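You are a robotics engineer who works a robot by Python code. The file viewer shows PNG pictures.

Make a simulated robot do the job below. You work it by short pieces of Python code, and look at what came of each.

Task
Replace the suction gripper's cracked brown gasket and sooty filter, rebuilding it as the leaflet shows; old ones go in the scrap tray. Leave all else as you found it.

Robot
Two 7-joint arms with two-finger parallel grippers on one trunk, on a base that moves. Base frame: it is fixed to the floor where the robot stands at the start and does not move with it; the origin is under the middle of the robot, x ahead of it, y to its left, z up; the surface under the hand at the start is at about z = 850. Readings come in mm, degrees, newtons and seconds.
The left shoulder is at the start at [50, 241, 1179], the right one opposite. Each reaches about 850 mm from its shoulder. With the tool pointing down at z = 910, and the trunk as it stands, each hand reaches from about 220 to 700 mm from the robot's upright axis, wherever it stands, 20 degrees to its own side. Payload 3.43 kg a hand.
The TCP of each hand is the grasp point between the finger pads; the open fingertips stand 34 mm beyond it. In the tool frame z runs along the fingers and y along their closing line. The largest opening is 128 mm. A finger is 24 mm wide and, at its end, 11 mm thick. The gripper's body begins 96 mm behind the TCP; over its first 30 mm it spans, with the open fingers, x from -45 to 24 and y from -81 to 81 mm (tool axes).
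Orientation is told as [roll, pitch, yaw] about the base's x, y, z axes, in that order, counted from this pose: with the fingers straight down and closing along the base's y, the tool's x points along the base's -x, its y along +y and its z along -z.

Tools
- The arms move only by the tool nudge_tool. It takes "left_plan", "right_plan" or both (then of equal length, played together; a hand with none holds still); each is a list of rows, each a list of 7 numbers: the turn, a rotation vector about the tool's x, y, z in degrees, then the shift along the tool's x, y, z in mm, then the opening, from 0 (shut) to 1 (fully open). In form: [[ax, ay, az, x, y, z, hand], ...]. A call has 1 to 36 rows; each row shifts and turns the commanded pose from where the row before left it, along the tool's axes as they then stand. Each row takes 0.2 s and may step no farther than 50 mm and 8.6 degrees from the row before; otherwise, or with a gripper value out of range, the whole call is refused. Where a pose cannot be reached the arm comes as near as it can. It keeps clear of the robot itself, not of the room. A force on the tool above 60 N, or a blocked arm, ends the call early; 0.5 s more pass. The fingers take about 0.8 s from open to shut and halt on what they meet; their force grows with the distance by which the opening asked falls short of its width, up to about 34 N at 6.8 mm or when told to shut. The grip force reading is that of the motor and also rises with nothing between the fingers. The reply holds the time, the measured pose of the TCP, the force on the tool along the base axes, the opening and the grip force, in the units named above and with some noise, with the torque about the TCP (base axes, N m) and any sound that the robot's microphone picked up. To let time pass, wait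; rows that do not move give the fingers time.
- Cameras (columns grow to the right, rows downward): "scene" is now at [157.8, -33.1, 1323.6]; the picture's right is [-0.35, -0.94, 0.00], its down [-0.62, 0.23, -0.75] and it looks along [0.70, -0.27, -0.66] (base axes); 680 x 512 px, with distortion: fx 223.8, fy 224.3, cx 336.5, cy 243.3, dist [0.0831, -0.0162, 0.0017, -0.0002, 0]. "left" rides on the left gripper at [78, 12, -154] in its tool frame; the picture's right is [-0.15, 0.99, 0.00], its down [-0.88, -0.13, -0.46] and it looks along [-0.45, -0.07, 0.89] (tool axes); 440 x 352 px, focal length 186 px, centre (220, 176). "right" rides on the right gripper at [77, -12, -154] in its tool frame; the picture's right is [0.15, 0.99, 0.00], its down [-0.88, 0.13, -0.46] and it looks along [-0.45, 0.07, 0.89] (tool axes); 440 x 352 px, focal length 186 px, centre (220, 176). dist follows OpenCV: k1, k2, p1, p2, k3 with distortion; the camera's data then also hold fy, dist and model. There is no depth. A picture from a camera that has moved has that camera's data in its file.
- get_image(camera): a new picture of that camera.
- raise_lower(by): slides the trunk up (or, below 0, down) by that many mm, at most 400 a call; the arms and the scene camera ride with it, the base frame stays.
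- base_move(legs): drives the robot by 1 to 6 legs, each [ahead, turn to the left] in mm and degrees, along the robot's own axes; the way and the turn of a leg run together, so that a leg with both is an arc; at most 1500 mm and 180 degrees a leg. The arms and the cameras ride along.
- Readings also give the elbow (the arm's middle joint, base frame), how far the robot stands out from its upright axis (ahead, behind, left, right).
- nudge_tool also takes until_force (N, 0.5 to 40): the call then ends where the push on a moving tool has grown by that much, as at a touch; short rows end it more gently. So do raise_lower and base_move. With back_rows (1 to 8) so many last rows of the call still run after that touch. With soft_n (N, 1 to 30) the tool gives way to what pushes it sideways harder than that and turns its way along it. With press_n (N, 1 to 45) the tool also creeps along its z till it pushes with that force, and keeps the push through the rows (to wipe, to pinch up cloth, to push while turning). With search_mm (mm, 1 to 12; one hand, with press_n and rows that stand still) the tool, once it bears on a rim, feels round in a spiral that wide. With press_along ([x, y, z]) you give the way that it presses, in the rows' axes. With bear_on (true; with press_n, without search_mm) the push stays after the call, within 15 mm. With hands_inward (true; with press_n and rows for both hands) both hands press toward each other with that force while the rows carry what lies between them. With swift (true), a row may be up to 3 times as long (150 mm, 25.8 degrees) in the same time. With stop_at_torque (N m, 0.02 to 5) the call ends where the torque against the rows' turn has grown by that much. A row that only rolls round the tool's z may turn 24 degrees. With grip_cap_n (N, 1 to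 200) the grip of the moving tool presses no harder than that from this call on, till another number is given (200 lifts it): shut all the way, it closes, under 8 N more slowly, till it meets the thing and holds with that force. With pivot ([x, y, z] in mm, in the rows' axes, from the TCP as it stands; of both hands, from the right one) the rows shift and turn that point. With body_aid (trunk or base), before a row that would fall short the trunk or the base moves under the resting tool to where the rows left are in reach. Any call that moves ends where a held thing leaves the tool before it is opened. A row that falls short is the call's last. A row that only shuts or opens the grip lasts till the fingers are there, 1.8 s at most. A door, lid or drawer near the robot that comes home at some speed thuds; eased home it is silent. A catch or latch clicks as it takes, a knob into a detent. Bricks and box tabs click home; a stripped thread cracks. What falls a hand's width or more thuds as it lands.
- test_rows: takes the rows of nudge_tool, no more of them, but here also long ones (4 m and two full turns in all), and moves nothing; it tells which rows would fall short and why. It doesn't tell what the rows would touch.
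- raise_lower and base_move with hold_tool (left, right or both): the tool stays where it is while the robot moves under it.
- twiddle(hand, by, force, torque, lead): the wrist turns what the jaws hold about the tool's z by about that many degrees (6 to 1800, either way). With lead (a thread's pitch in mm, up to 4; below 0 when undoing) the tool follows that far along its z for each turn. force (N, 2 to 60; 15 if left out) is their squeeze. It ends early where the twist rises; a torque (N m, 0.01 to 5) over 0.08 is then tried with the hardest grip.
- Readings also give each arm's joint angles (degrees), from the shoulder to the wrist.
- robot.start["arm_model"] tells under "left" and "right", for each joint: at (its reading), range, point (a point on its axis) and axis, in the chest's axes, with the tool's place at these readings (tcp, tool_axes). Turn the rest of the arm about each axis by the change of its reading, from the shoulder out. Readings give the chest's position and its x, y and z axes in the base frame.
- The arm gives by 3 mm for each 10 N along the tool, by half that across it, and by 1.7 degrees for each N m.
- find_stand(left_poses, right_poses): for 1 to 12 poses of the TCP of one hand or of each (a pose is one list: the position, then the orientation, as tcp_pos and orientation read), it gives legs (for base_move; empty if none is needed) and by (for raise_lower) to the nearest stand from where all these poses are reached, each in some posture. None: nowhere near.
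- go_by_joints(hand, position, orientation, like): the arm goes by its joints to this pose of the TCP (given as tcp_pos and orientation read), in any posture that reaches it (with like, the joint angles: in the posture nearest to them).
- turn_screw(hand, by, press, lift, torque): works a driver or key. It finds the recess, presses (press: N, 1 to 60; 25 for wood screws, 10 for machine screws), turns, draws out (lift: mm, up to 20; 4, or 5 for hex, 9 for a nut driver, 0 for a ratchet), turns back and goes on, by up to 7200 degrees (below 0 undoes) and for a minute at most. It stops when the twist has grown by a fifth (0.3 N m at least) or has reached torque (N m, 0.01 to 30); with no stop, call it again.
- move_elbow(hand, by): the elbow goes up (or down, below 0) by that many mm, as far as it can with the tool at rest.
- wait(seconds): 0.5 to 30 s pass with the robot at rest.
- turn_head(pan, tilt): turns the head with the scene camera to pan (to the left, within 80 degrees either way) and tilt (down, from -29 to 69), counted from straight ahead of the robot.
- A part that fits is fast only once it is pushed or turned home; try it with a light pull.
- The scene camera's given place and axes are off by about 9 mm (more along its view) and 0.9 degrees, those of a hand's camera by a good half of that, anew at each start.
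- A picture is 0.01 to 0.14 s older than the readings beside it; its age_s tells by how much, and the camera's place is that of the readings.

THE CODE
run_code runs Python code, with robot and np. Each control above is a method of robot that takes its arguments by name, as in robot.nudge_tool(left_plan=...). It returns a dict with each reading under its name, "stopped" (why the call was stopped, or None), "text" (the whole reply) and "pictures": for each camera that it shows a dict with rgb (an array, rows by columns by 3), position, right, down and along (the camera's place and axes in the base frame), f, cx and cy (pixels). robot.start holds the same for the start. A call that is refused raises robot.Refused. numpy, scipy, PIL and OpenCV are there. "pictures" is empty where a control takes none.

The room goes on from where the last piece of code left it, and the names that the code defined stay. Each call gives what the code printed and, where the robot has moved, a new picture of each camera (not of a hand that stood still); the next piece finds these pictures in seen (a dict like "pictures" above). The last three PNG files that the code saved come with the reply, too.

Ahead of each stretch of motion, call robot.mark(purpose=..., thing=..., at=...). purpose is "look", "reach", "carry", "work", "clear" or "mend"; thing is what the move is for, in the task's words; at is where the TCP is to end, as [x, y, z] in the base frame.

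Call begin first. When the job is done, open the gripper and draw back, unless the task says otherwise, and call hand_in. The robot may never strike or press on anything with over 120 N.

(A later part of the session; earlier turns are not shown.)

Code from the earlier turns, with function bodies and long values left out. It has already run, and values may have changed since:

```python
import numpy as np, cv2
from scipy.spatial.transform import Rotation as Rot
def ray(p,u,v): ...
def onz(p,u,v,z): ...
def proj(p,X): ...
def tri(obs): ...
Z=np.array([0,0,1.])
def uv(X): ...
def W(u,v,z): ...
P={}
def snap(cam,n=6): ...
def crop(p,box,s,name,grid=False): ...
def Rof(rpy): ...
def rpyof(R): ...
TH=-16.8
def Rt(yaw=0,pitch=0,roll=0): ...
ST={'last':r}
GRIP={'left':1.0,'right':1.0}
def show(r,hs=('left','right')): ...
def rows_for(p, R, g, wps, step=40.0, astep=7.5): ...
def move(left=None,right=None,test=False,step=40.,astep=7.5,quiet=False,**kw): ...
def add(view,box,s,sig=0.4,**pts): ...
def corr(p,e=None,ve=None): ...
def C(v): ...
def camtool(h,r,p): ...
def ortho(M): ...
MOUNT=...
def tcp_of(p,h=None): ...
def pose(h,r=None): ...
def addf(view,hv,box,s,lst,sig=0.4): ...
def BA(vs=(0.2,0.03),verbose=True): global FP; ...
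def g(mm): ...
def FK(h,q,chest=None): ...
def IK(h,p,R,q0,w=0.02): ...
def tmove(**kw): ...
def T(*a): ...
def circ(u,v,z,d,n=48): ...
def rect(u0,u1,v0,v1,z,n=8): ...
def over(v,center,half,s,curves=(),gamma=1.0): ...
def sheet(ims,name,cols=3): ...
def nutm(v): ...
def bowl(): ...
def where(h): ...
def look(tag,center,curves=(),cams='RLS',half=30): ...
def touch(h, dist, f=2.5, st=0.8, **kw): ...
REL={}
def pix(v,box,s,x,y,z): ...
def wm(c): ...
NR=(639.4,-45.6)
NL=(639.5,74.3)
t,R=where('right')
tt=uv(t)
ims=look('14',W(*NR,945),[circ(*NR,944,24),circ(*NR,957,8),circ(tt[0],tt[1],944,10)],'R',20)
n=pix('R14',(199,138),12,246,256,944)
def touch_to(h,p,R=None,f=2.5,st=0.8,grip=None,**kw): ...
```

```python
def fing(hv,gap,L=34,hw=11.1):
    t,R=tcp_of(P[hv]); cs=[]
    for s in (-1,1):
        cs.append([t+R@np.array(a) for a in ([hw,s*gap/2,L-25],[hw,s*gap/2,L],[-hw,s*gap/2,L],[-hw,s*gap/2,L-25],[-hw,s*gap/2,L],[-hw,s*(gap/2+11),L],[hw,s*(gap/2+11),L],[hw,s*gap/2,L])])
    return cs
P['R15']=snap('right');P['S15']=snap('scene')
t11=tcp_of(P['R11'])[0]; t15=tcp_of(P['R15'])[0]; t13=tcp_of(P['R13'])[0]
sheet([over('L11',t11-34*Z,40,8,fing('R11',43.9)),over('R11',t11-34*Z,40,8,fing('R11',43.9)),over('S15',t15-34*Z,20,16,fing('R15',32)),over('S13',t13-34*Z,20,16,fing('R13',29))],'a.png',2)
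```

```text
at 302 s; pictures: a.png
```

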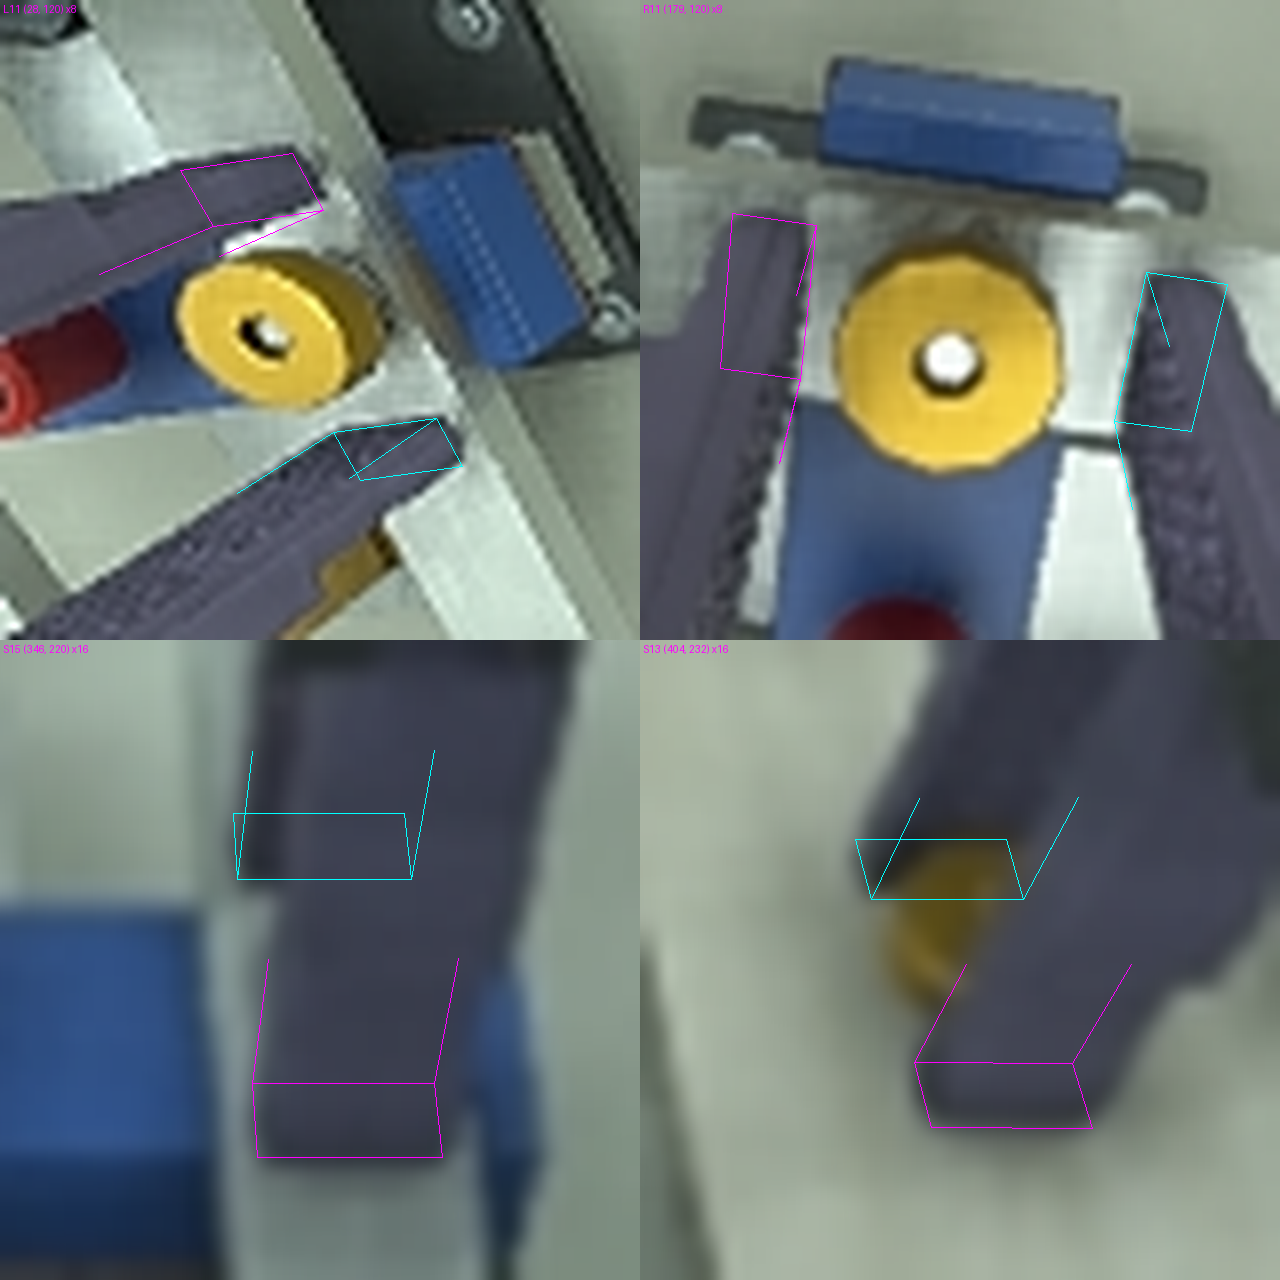

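```python
def barm(v): return [rect(504.5,774.5,v-15,v+15,942),rect(504.5,774.5,v-15,v+15,946)]
sheet([over('R15',W(639,-45.6,944),(60,30),6,barm(-45.6)),over('R7',W(639,-45.6,944),(60,30),6,barm(-45.6)),
       over('R12',W(639,-45.6,944),(60,30),6,barm(-45.6)),over('R1',W(639,-45.6,944),(40,20),9,barm(-45.6)),
       over('L13',W(639,74.3,944),(40,20),9,barm(74.3)),over('R11',W(639,74.3,944),(60,30),6,barm(74.3))],'a.png',2)
sheet([over('R15',W(510,-45.6,944),20,12,barm(-45.6)),over('R7',W(510,-45.6,944),20,12,barm(-45.6)),over('S13',W(510,-45.6,944),15,16,barm(-45.6)),
over('R11',W(510,74.3,944),20,12,barm(74.3)),over('L13',W(510,74.3,944),20,12,barm(74.3)),over('S13',W(510,74.3,944),15,16,barm(74.3))],'b.png')
```

```text
at 302 s; pictures: a.png, b.png
```

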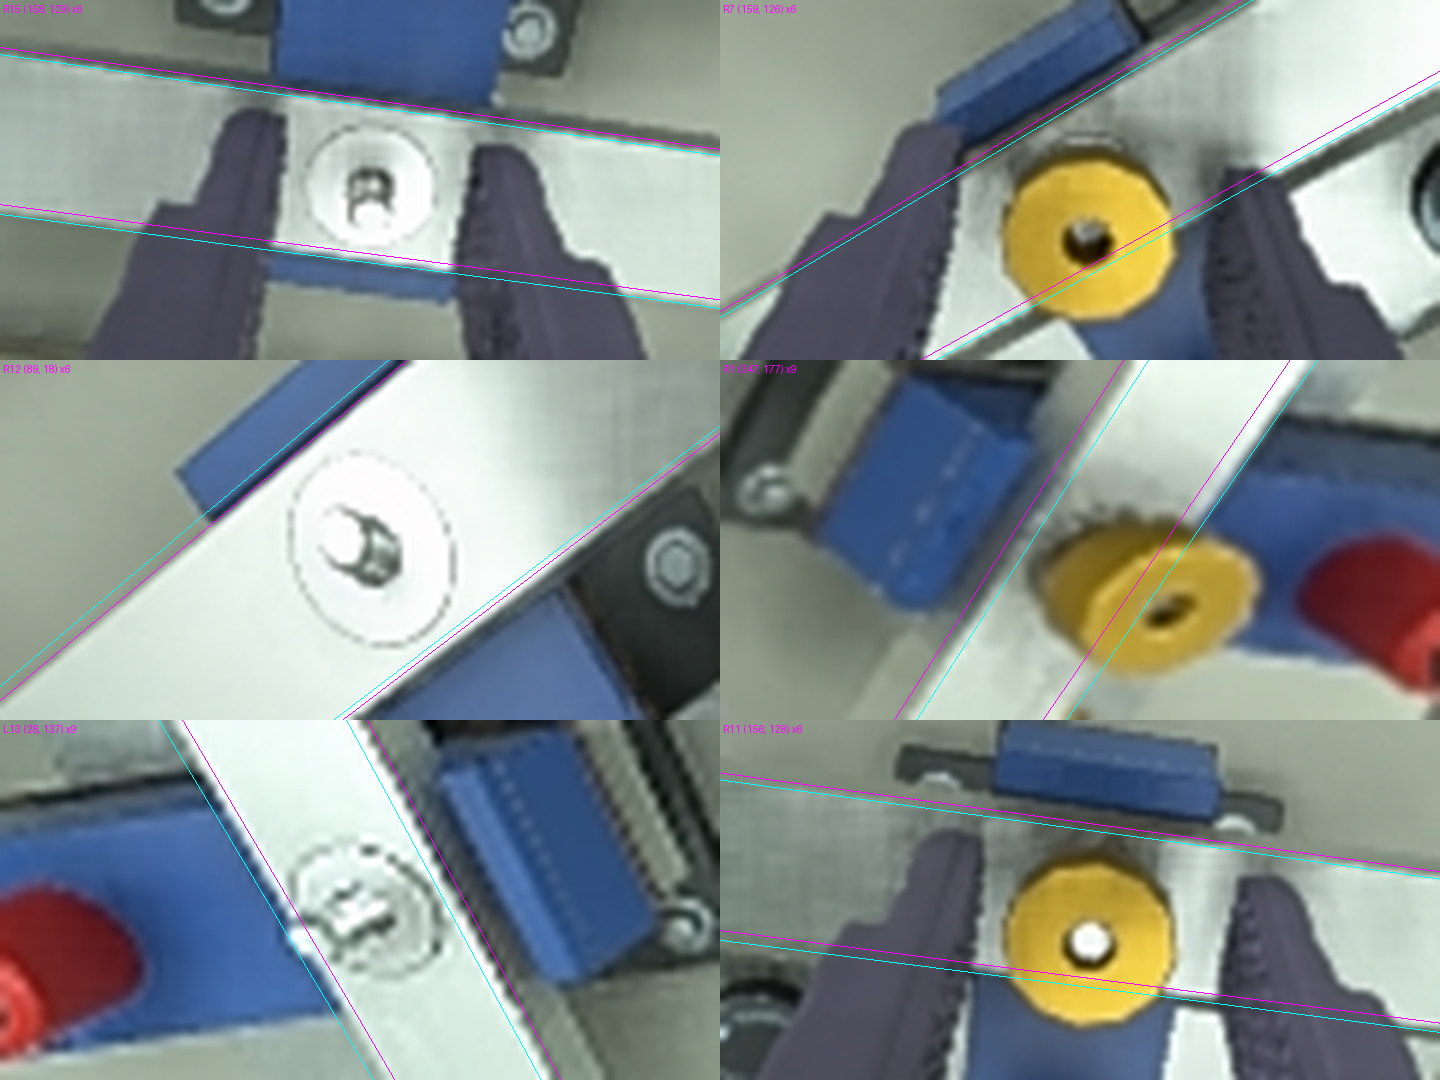

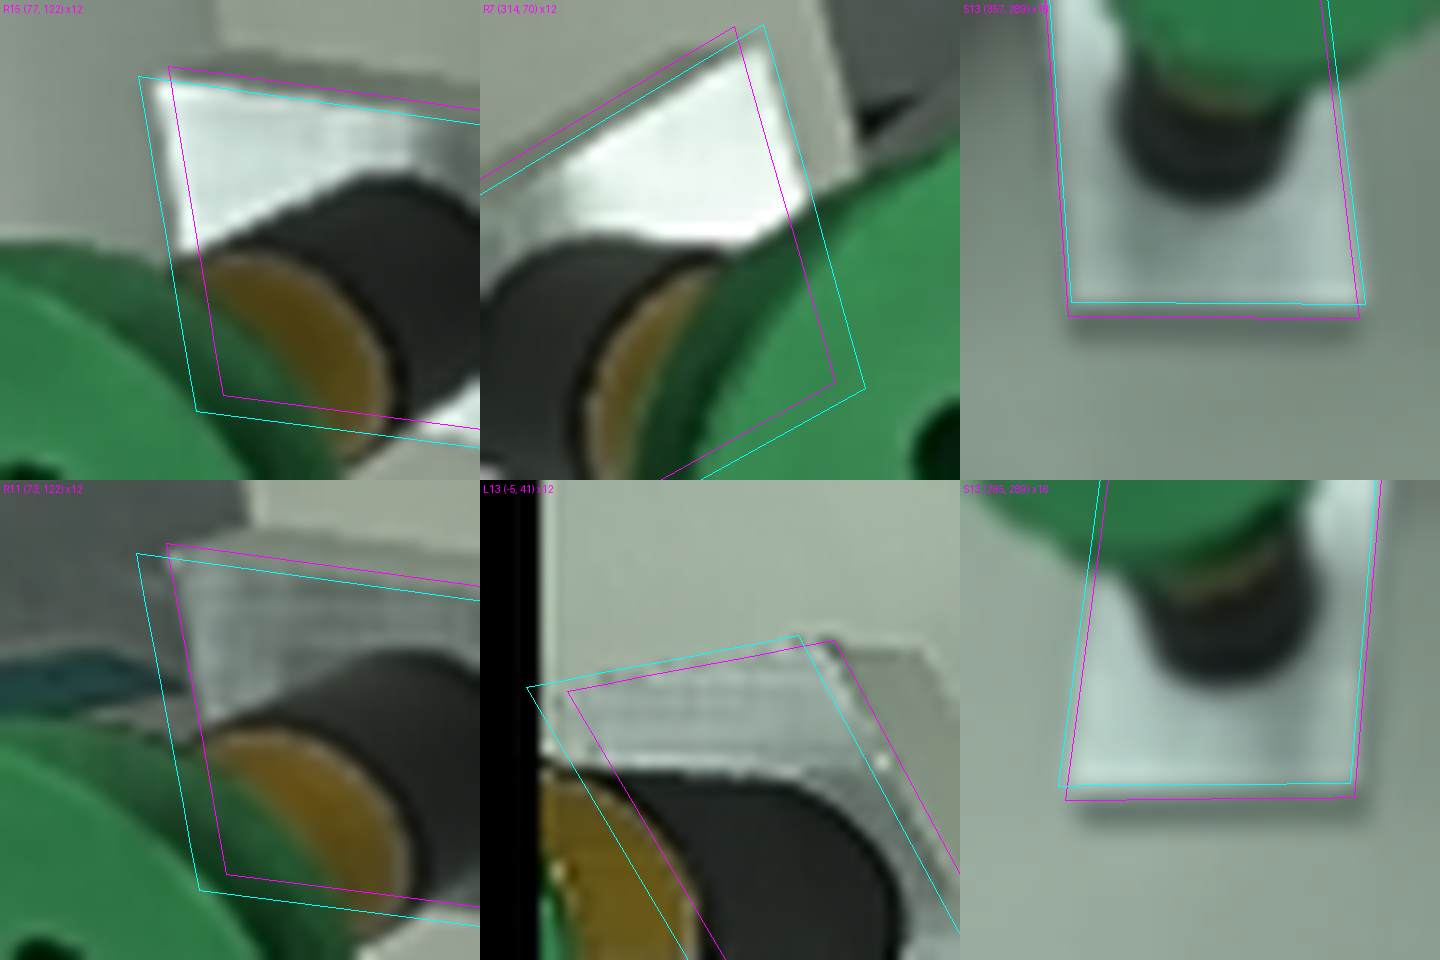

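```python
robot.mark(purpose="reach",thing="right washer",at=W(n[0],n[1],981).tolist())
r=move(right=[(W(n[0],n[1],981.0),None,g(32)),(None,None,g(15))]); t,R=where('right'); tt=uv(t)
ims=look('16',W(*NR,946),[circ(*NR,946,24)],'R',20)
sheet([over('R16',W(*NR,946),20,12)]+ims,'a.png')
```

```text
t 303.1 stopped: None
  right uvz [638.8 -46.1 981.8] rpy [  0.    0.1 -90.3] F [0.4 0.6 0.1] T [0.0, -0.02, 0.0] gap 22.0 gf 22.5 q [93, 22, -87, 100, -86, 94, -12]
  | right joints allow a turn about the tool's z of: [180.0, -160.0]
  cam-pose right [638.1 -46.8 980.1] [-0.17, 0.25, -90.23]
at 303 s; pictures: scene, right, a.png
```

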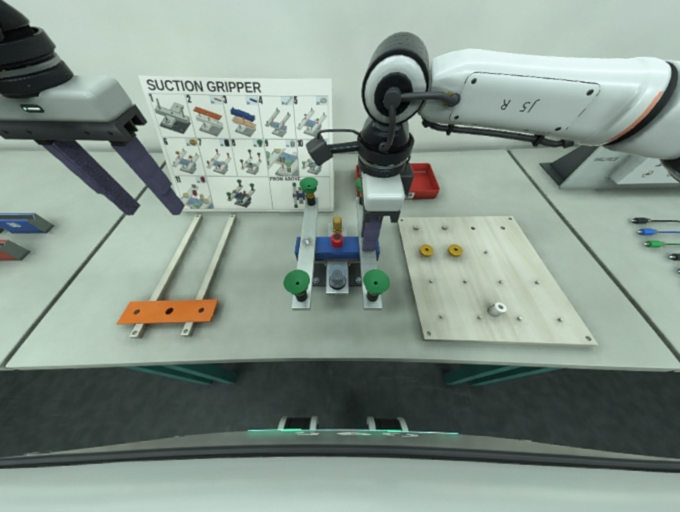

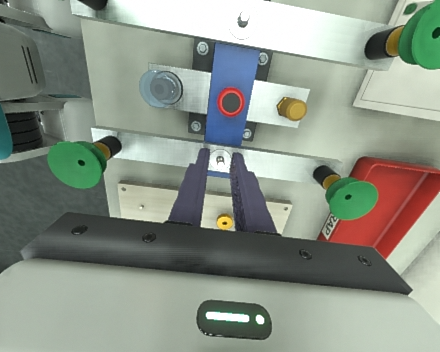

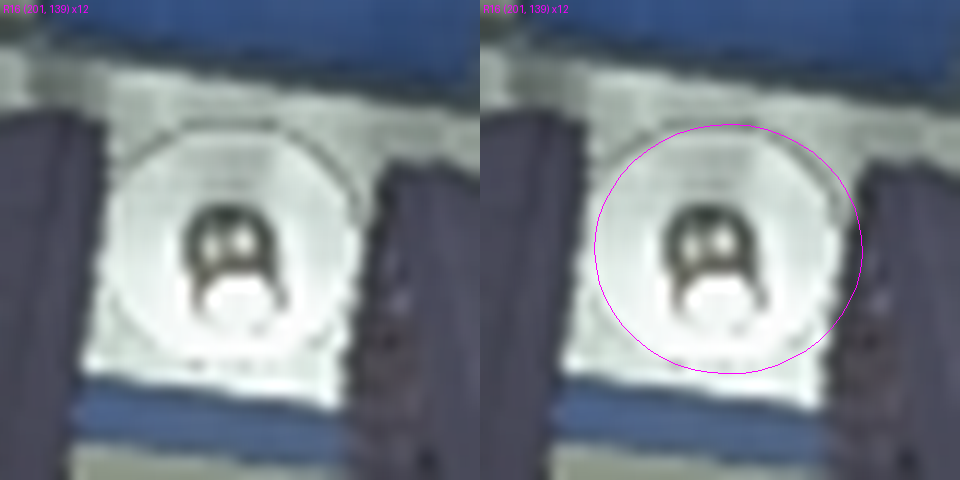

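```python
KF={}
def skew(a): return np.array([[0,-a[2],a[1]],[a[2],0,-a[0]],[-a[1],a[0],0]])
def campose(h): return tcp_of(robot.get_image(camera=h)['pictures'][h],h)
def kf_upd(h,p,R,sp,sr):
    k=KF[h]; y=np.r_[p-k['p'],Rot.from_matrix(R@k['R'].T).as_rotvec()]
    Rm=np.diag([sp**2]*3+[np.radians(sr)**2]*3); K=k['P']@np.linalg.inv(k['P']+Rm); d=K@y
    k['p']=k['p']+d[:3]; k['R']=Rot.from_rotvec(d[3:]).as_matrix()@k['R']; k['P']=(np.eye(6)-K)@k['P']
def kf_meas(h,r):
    kf_upd(h,*campose(h),0.9,0.15); kf_upd(h,np.array(r[h+'_tcp_pos'],float),Rof(r[h+'_orientation']),1.1,0.15)
def kf_reset(h,r=None):
    r=r or ST['last']; p,R=campose(h); KF[h]=dict(p=p,R=R,P=np.diag([100.]*3+[0.01]*3)); kf_meas(h,r)
def pose(h,r=None): return KF[h]['p'].copy(),KF[h]['R'].copy()
def kf_rows(h,rows,r):
    k=KF[h]; p0=k['p'].copy(); p,R=k['p'].copy(),k['R'].copy(); path=[(p,R)]
    for w in rows:
        p=p+R@np.array(w[3:6]); R=R@Rot.from_rotvec(w[:3],degrees=True).as_matrix(); path.append((p,R))
    Q=np.diag([0.1**2]*3+[np.radians(0.02)**2]*3)
    if r['stopped']:
        pm=(campose(h)[0]+np.array(r[h+'_tcp_pos']))/2
        i=int(np.argmin([np.linalg.norm(a-pm) for a,_ in path])); p,R=path[i]
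        d=path[min(i+1,len(path)-1)][0]-path[max(i-1,0)][0]; 
        Q[:3,:3]+=np.outer(d,d)+0.2*np.eye(3)
    F=np.eye(6); F[:3,3:]=-skew(p-p0); k['P']=F@k['P']@F.T+Q; k['p'],k['R']=p,R
    kf_meas(h,r)
def move(left=None,right=None,test=False,step=40.,astep=7.5,quiet=False,**kw):
    plans={};gs={}
    for h,w in (('left',left),('right',right)):
        if w is not None:
            p,R=pose(h); plans[h],gs[h]=rows_for(p,R,GRIP[h],w,step,astep)
    n=max(len(v) for v in plans.values())
    for h in plans: plans[h]+= [[0.]*6+[gs[h]]]*(n-len(plans[h]))
    args={h+'_plan':v for h,v in plans.items()}
    if test:
        t=robot.test_rows(**args); print(n,'rows;',t['text']); return t
    r=robot.nudge_tool(**args,**kw); ST['last']=r; GRIP.update(gs)
    for h in plans:
        if any(k in kw for k in ('press_n','soft_n','search_mm','body_aid','stop_at_torque')): kf_reset(h,r)
        else: kf_rows(h,plans[h],r)
    if not quiet: show(r,list(plans))
    return r
def where(h):
    t,R=pose(h); c,Rc=campose(h); print('  est',h,uv(t),np.round(rpyof(R)-[0,0,TH],2).tolist(),' cam',uv(c)); return t,R
def show(r,hs=('left','right')):
    print('t',r['clock'],'stopped:',r['stopped'])
    for h in hs:
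        o=np.array(r[h+'_orientation'],float); o[2]-=TH
        print(' ',h,'uvz',uv(np.array(r[h+'_tcp_pos'])),'rpy',o,'Fuvz',uv(np.array(r[h+'_force'])),'mean',uv(np.array(r[h+'_mean force'])) if h+'_mean force' in r else None,'T',np.round(uv(np.array(r[h+'_wrist_torque'])),2).tolist(),'gap',r[h+'_finger_gap'],'gf',r[h+'_gripper_force'],'q',np.round(r[h+'_joint angles']).astype(int).tolist())
    for l in r['text'].split('\n'):
        if not l.startswith(('left_','right_','clock','trunk','robot x','stands','chest','head','left joints','right joints','stopped in')): print('  |',l)
def touch(h,dist,f=3.,st=0.8,**kw):
    t,R=pose(h); r=move(**{h:[(t-dist*Z,None,None,st)]},until_force=f,**kw); where(h); return r
kf_reset('left');kf_reset('right')
t,R=where('right'); tt=uv(t); GRASP={'wR':(t,R)}
WP={'wR':(743.6,-255.3),'wL':(743.9,-185.3)}
robot.mark(purpose="carry",thing="right washer",at=W(*WP['wR'],906).tolist())
r=move(right=[(t+6*Z,None,g(12),2),(t+22*Z,None,g(12),4)]); where('right')
sheet(look('17',W(*NR,960),[circ(*NR,946,24)],'RS',20),'a.png')
```

```text
est right [638.4 -46.6 980.8] [-0.09, 0.18, -90.27]  cam [638.1 -46.8 980.1]
t 304.8 stopped: None
  right uvz [ 638.3  -47.2 1004. ] rpy [  0.    0.2 -90.3] Fuvz [ 1.2 -0.1  0.3] mean None T [-0.03, -0.04, 0.01] gap 21.3 gf 33.7 q [95, 22, -85, 100, -84, 96, -12]
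  est right [ 638.1  -47.  1003.5] [-0.02, 0.24, -90.24]  cam [ 637.6  -47.5 1004.4]
at 305 s; pictures: scene, right, a.png
```

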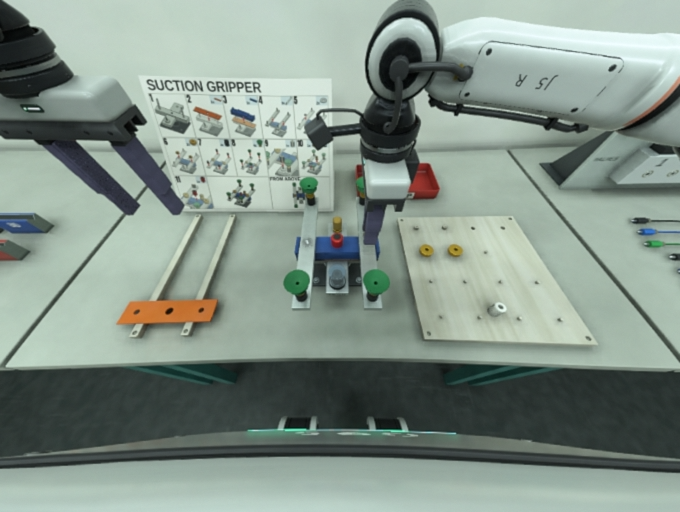

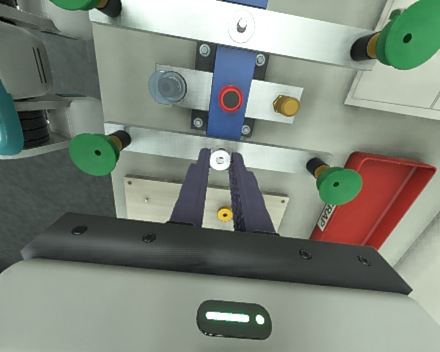

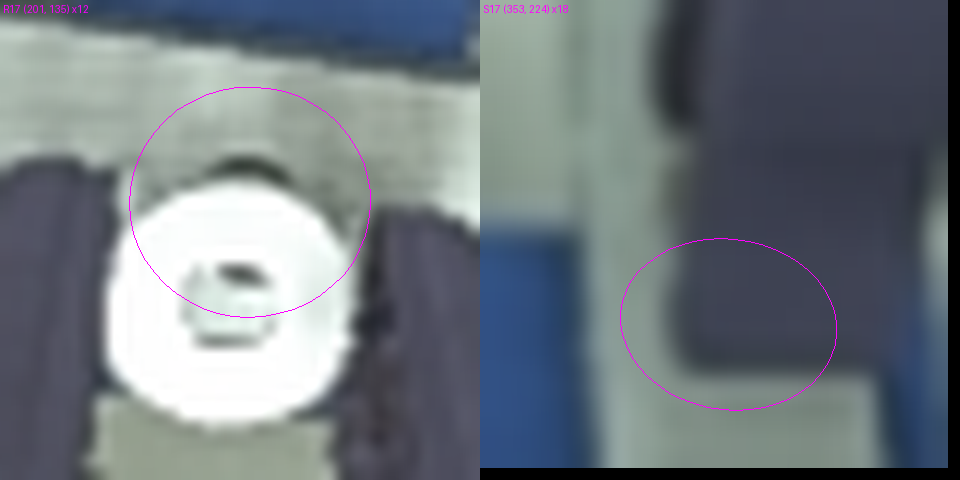

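```python
def intool(v,x,y,zt):
    p=C(v); t,R=tcp_of(P[v]); o,d=ray(p,x,y); o=R.T@(o-t); d=R.T@d; return o+d*(zt-o[2])/d[2]
def rel(v,x,y,z,h=None):
    # world point at height z seen at pixel, using the filtered hand pose
    h=h or P[v]['cam']; p=C(v); t,R=tcp_of(P[v]); o,d=ray(p,x,y); o=R.T@(o-t); d=R.T@d
    t,R=P[v].get('kf',(t,R)); o=t+R@o; d=R@d; return o+d*(z-o[2])/d[2]
_snap=snap
def snap(cam,n=6):
    q=_snap(cam,n)
    if cam in KF:
        q['raw']={k:q[k] for k in ('position','right','down','along')}
        t,R=pose(cam); tm,M=MOUNT[cam]; q['position']=t+R@tm; q['right'],q['down'],q['along']=(R@M).T
    return q
print('washer in tool',intool('R17',219.6,159.75,34.5))
r=tmove(right=[(W(645,-100,1010),Rt(-90),g(12)),(W(700,-200,990),Rt(-90),g(12)),(W(*WP['wR'],952),Rt(-90),g(12))])
t,R=where('right')
sheet(look('18',W(*WP['wR'],880),[circ(*WP['wR'],870,12),circ(*WP['wR'],872,5)],'R',24)+[over('R18',W(*WP['wR'],880),24,10)],'a.png')
```

```text
washer in tool [ 0.5 -0.3 34.5]
8 rows; every row is in reach
t 306.9 stopped: None
  right uvz [ 742.4 -255.7  950.1] rpy [  0.1  -0.3 -89.8] Fuvz [ 0.3 -0.   0.6] mean None T [0.01, 0.0, -0.01] gap 21.3 gf 33.0 q [89, 43, -87, 84, -92, 92, -50]
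  est right [ 743.6 -255.4  951.8] [0.01, -0.09, -89.93]  cam [ 743.9 -255.5  951.3]
at 307 s; pictures: scene, right, a.png
```

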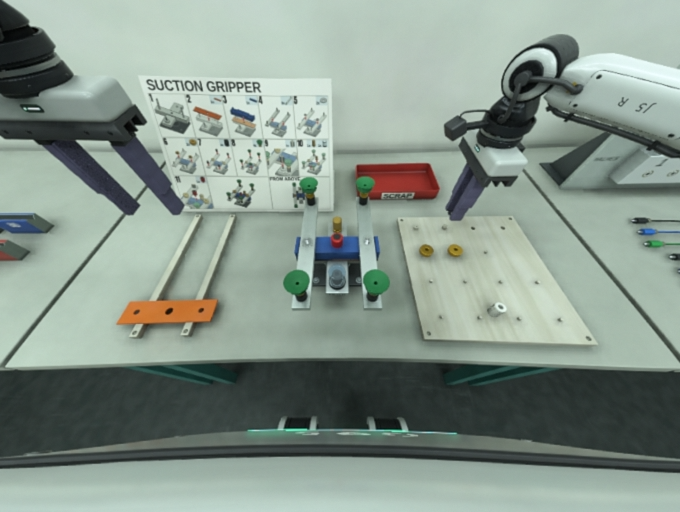

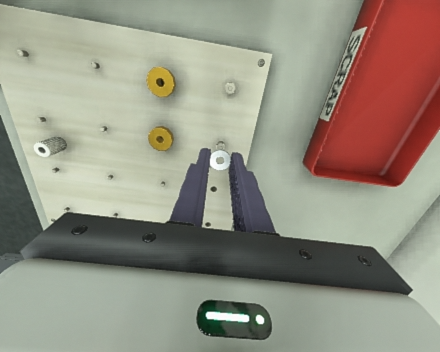

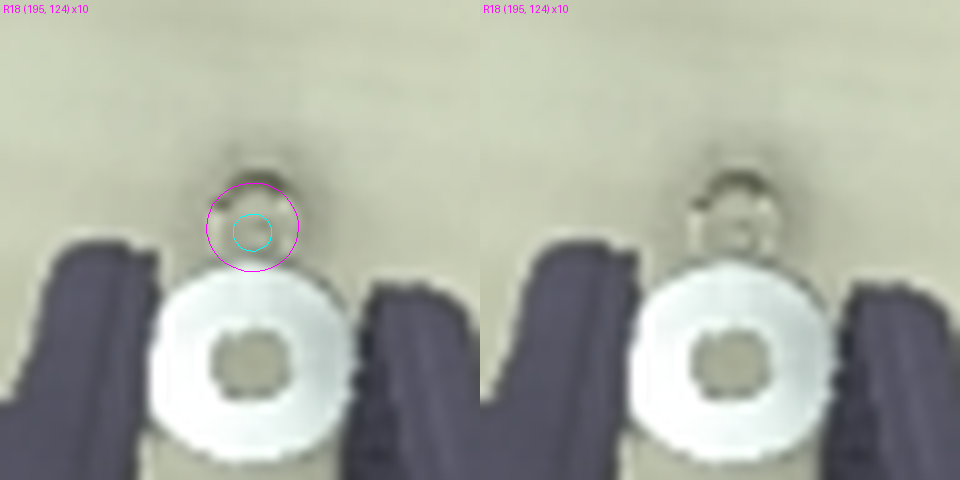

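```python
a=pix('R18',(195,124),10,254,232,870); print(a)
def place_xy(h,target_uv,off_tool):
    t,R=pose(h); o=R@np.array([off_tool[0],off_tool[1],0]); return np.array(target_uv[:2])-uv(o)[:2]
c=place_xy('right',a,(0.4,-0.3)); print(c)
r=move(right=[(W(*c,925),Rt(-90),None),(W(*c,913),Rt(-90),None,8)],quiet=True)
r=touch('right',10,f=3,st=0.8)
sheet(look('19',W(*WP['wR'],872),[circ(*WP['wR'],870,12),circ(*WP['wR'],872,5)],'R',20)+[over('R19',W(*WP['wR'],872),20,12)],'a.png')
```

```text
[ 743.9 -255.8  870. ]
[ 744.2 -256.2]
t 310.4 stopped: stopped in row 11 (right hand): the force on the tool changed by as much as was asked; the commanded pose now lies on the row's line, as far along as the tool got
  right uvz [ 743.5 -254.5  907.8] rpy [  0.   -0.3 -89.9] Fuvz [ 0.1  1.1 -0.3] mean None T [0.02, -0.0, 0.0] gap 21.3 gf 32.6 q [84, 43, -88, 83, -94, 88, -50]
  est right [ 744.7 -255.6  907.5] [0.0, -0.16, -89.93]  cam [ 745.8 -255.1  907.3]
at 310 s; pictures: scene, right, a.png
```

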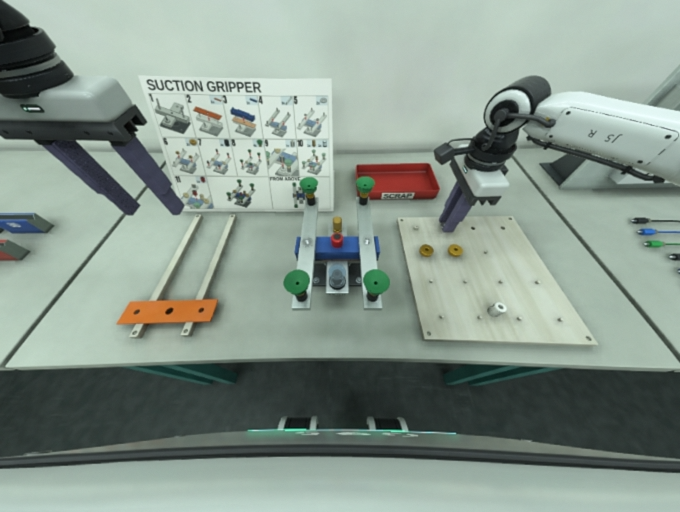

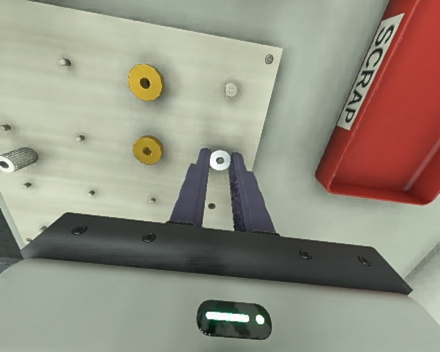

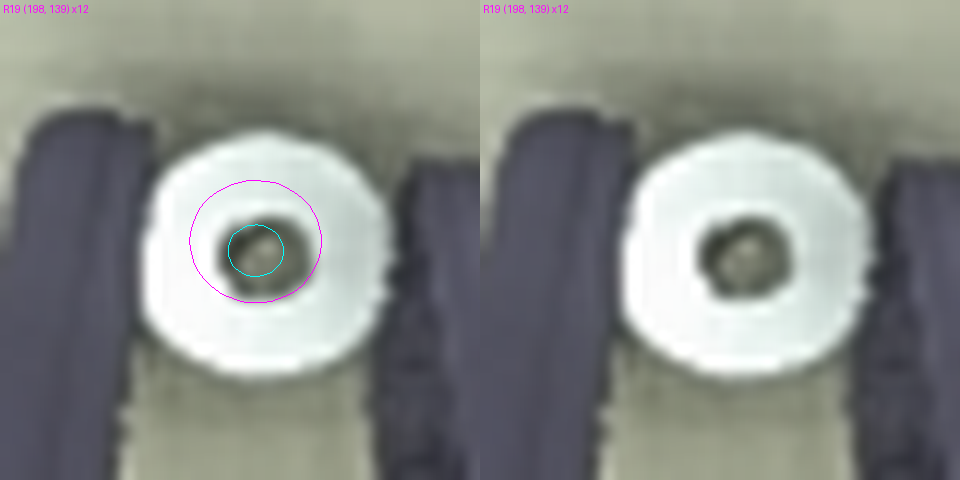

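```python
REL['wR']=pose('right'); t,R=REL['wR']; tt=uv(t)
robot.mark(purpose="clear",thing="right washer",at=(t+25*Z).tolist())
r=move(right=[(None,None,g(33))],quiet=True)
robot.mark(purpose="reach",thing="left washer",at=W(*NL,981).tolist())
r=tmove(right=[(t+25*Z,R,None,15),(W(690,-190,1000),Rt(-90),None),(W(645,-100,1022),Rt(-90),None),(W(NL[0],55,1022),Rt(-90),None),(W(*NL,1004),Rt(-90),None),(W(*NL,987),Rt(-90),None,10)])
t,R=where('right'); tt=uv(t)
ims=look('20',W(*NL,946),[circ(*NL,946,24),circ(*NL,957,8),circ(tt[0],tt[1],946,10)],'R',20)
P['S20']=snap('scene')
sheet([over('R20',W(*NL,946),20,12)]+ims+[over('S20',W(*WP['wR'],870),15,16)],'a.png')
```

```text
15 rows; every row is in reach
t 314.6 stopped: None
  right uvz [639.5  73.  987.9] rpy [  0.    0.1 -90.3] Fuvz [-0.  -0.3 -0.7] mean None T [-0.0, -0.02, 0.02] gap 32.9 gf 0.1 q [94, 0, -86, 81, -87, 94, -9]
  est right [639.6  74.1 987. ] [0.0, 0.02, -90.05]  cam [639.1  73.5 985.9]
at 315 s; pictures: scene, right, a.png
```

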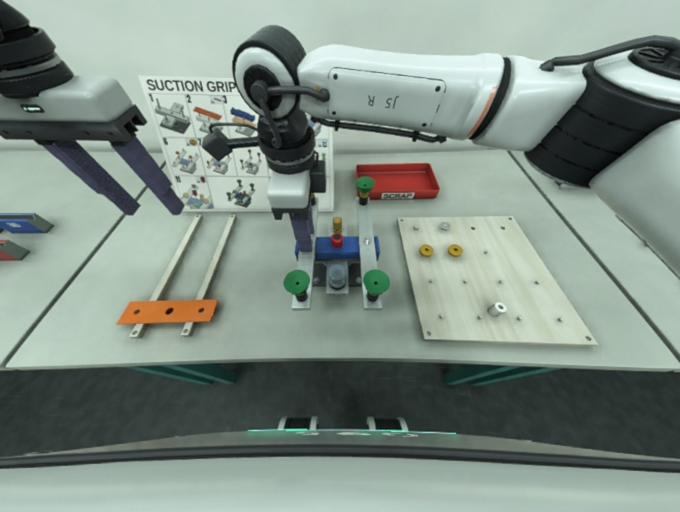

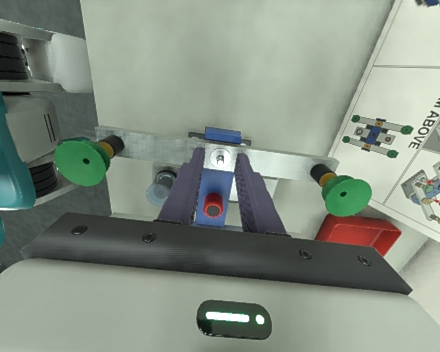

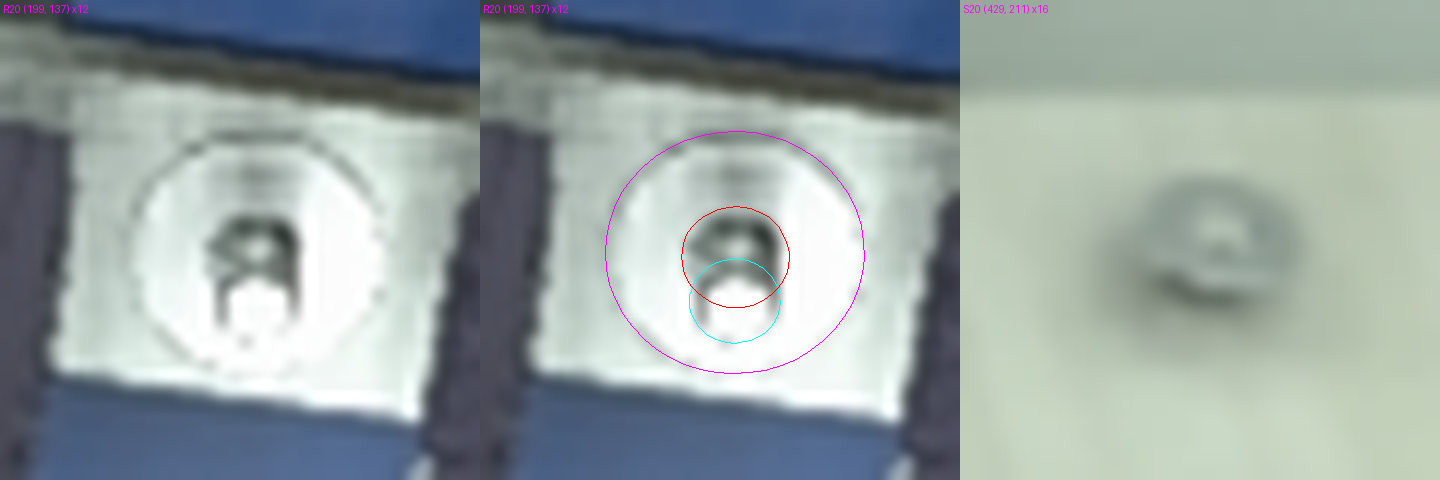

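```python
r=touch('right',10,f=3,st=0.8)
t,R=pose('right')
r=move(right=[(t-0.5*Z,None,None),(None,None,g(12))]); t,R=where('right'); GRASP['wL']=(t,R)
assert 19<r['right_finger_gap']<25
robot.mark(purpose="carry",thing="left washer",at=W(*WP['wL'],907).tolist())
r=move(right=[(t+6*Z,None,None,2),(t+22*Z,None,None,4)],quiet=True)
assert 19<r['right_finger_gap']<25
r=tmove(right=[(W(NL[0],62,1022),Rt(-90),None),(W(645,-100,1018),Rt(-90),None),(W(690,-160,995),Rt(-90),None),(W(*WP['wL'],952),Rt(-90),None)])
t,R=where('right')
sheet(look('21',W(*WP['wL'],880),[circ(*WP['wL'],870,12),circ(*WP['wL'],872,5)],'R',24)+[over('R21',W(*WP['wL'],880),24,10)],'a.png')
```

```text
t 317.1 stopped: stopped in row 10 (right hand): the force on the tool changed by as much as was asked; the commanded pose now lies on the row's line, as far along as the tool got
  right uvz [640.3  73.3 980.4] rpy [  0.    0.1 -90.3] Fuvz [-0.3  0.   0.1] mean None T [-0.0, -0.02, 0.02] gap 32.9 gf 0.1 q [93, 0, -87, 81, -87, 94, -9]
  est right [640.1  73.8 980.9] [-0.0, 0.03, -90.1]  cam [640.6  73.5 981.2]
t 318.0 stopped: None
  right uvz [640.3  73.3 980.4] rpy [  0.    0.1 -90.3] Fuvz [-0.2 -0.2  0.1] mean None T [0.01, -0.03, -0.01] gap 23.0 gf 34.5 q [93, 0, -87, 81, -87, 94, -9]
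  est right [640.2  73.7 980.6] [-0.0, 0.04, -90.13]  cam [640.7  73.5 981.2]
10 rows; every row is in reach
t 322.5 stopped: None
  right uvz [ 743.1 -187.   950.3] rpy [  0.1   0.  -89.9] Fuvz [ 0.1 -0.4  0. ] mean None T [0.0, 0.02, -0.01] gap 23.0 gf 34.7 q [88, 35, -86, 83, -92, 93, -42]
  est right [ 743.8 -185.5  951.5] [-0.0, 0.02, -89.99]  cam [ 743.7 -186.1  950.4]
at 323 s; pictures: scene, right, a.png
```

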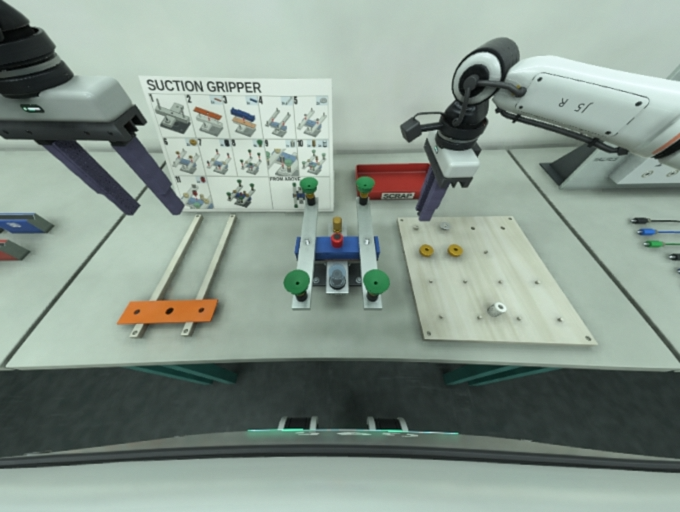

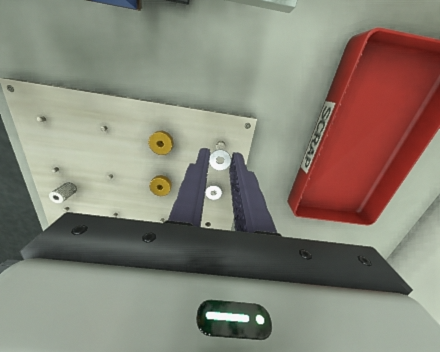

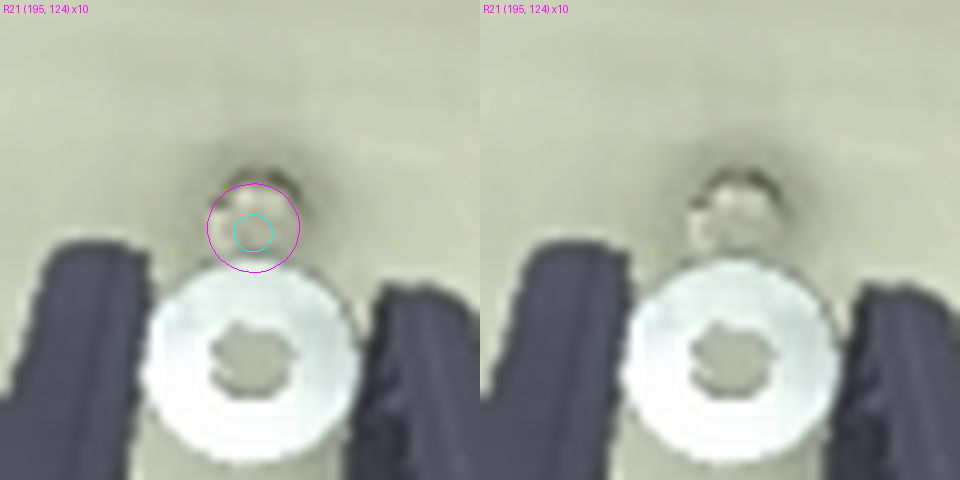

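```python
LASTM={}
def kf_meas(h,r):
    m=np.array(r[h+'_tcp_pos'],float)
    if h in LASTM and np.linalg.norm(m-LASTM[h])<0.35 and KF[h]['P'][0,0]<5: return
    LASTM[h]=m
    kf_upd(h,*campose(h),0.9,0.15); kf_upd(h,m,Rof(r[h+'_orientation']),1.1,0.15)
a=pix('R21',(195,124),10,256,230,870); c=place_xy('right',a,(0.6,-0.3)); print(a,c)
r=move(right=[(W(*c,925),Rt(-90),None),(W(*c,912),Rt(-90),None,8)],quiet=True)
r=touch('right',9,f=3,st=0.8)
sheet(look('22',W(*WP['wL'],872),[circ(*WP['wL'],870,12),circ(*WP['wL'],872,5)],'R',20)+[over('R22',W(*WP['wL'],872),20,12)],'a.png')
P['L22']=snap('left');P['S22']=snap('scene')
def man(): return [rect(619.5,659.5,-70.7,99.3,938),rect(619.5,659.5,-70.7,99.3,934),rect(619.5,659.5,-70.7,99.3,914),rect(619.5,659.5,-70.7,99.3,912)]
sheet([over('L22',W(639.5,90,925),30,10),over('L22',W(639.5,90,925),30,10,man()),over('R1',W(639.5,-60,925),30,10),over('R1',W(639.5,-60,925),30,10,man())],'b.png',2)
sheet([over('S22',W(639.5,14,925),(50,25),12),over('S22',W(639.5,14,925),(50,25),12,man())],'c.png',1)
```

```text
[ 744.3 -185.4  870. ] [ 744.6 -186. ]
t 326.2 stopped: stopped in row 11 (right hand): the force on the tool changed by as much as was asked; the commanded pose now lies on the row's line, as far along as the tool got
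  right uvz [ 744.5 -185.8  908.2] rpy [ -0.1   0.  -89.9] Fuvz [-0.3  0.   0.2] mean None T [-0.01, -0.0, 0.0] gap 23.0 gf 34.1 q [84, 34, -87, 82, -95, 89, -42]
  est right [ 744.6 -185.7  907.7] [-0.03, 0.0, -89.95]  cam [ 745.  -184.9  907.5]
at 326 s; pictures: scene, right, a.png, b.png, c.png
```

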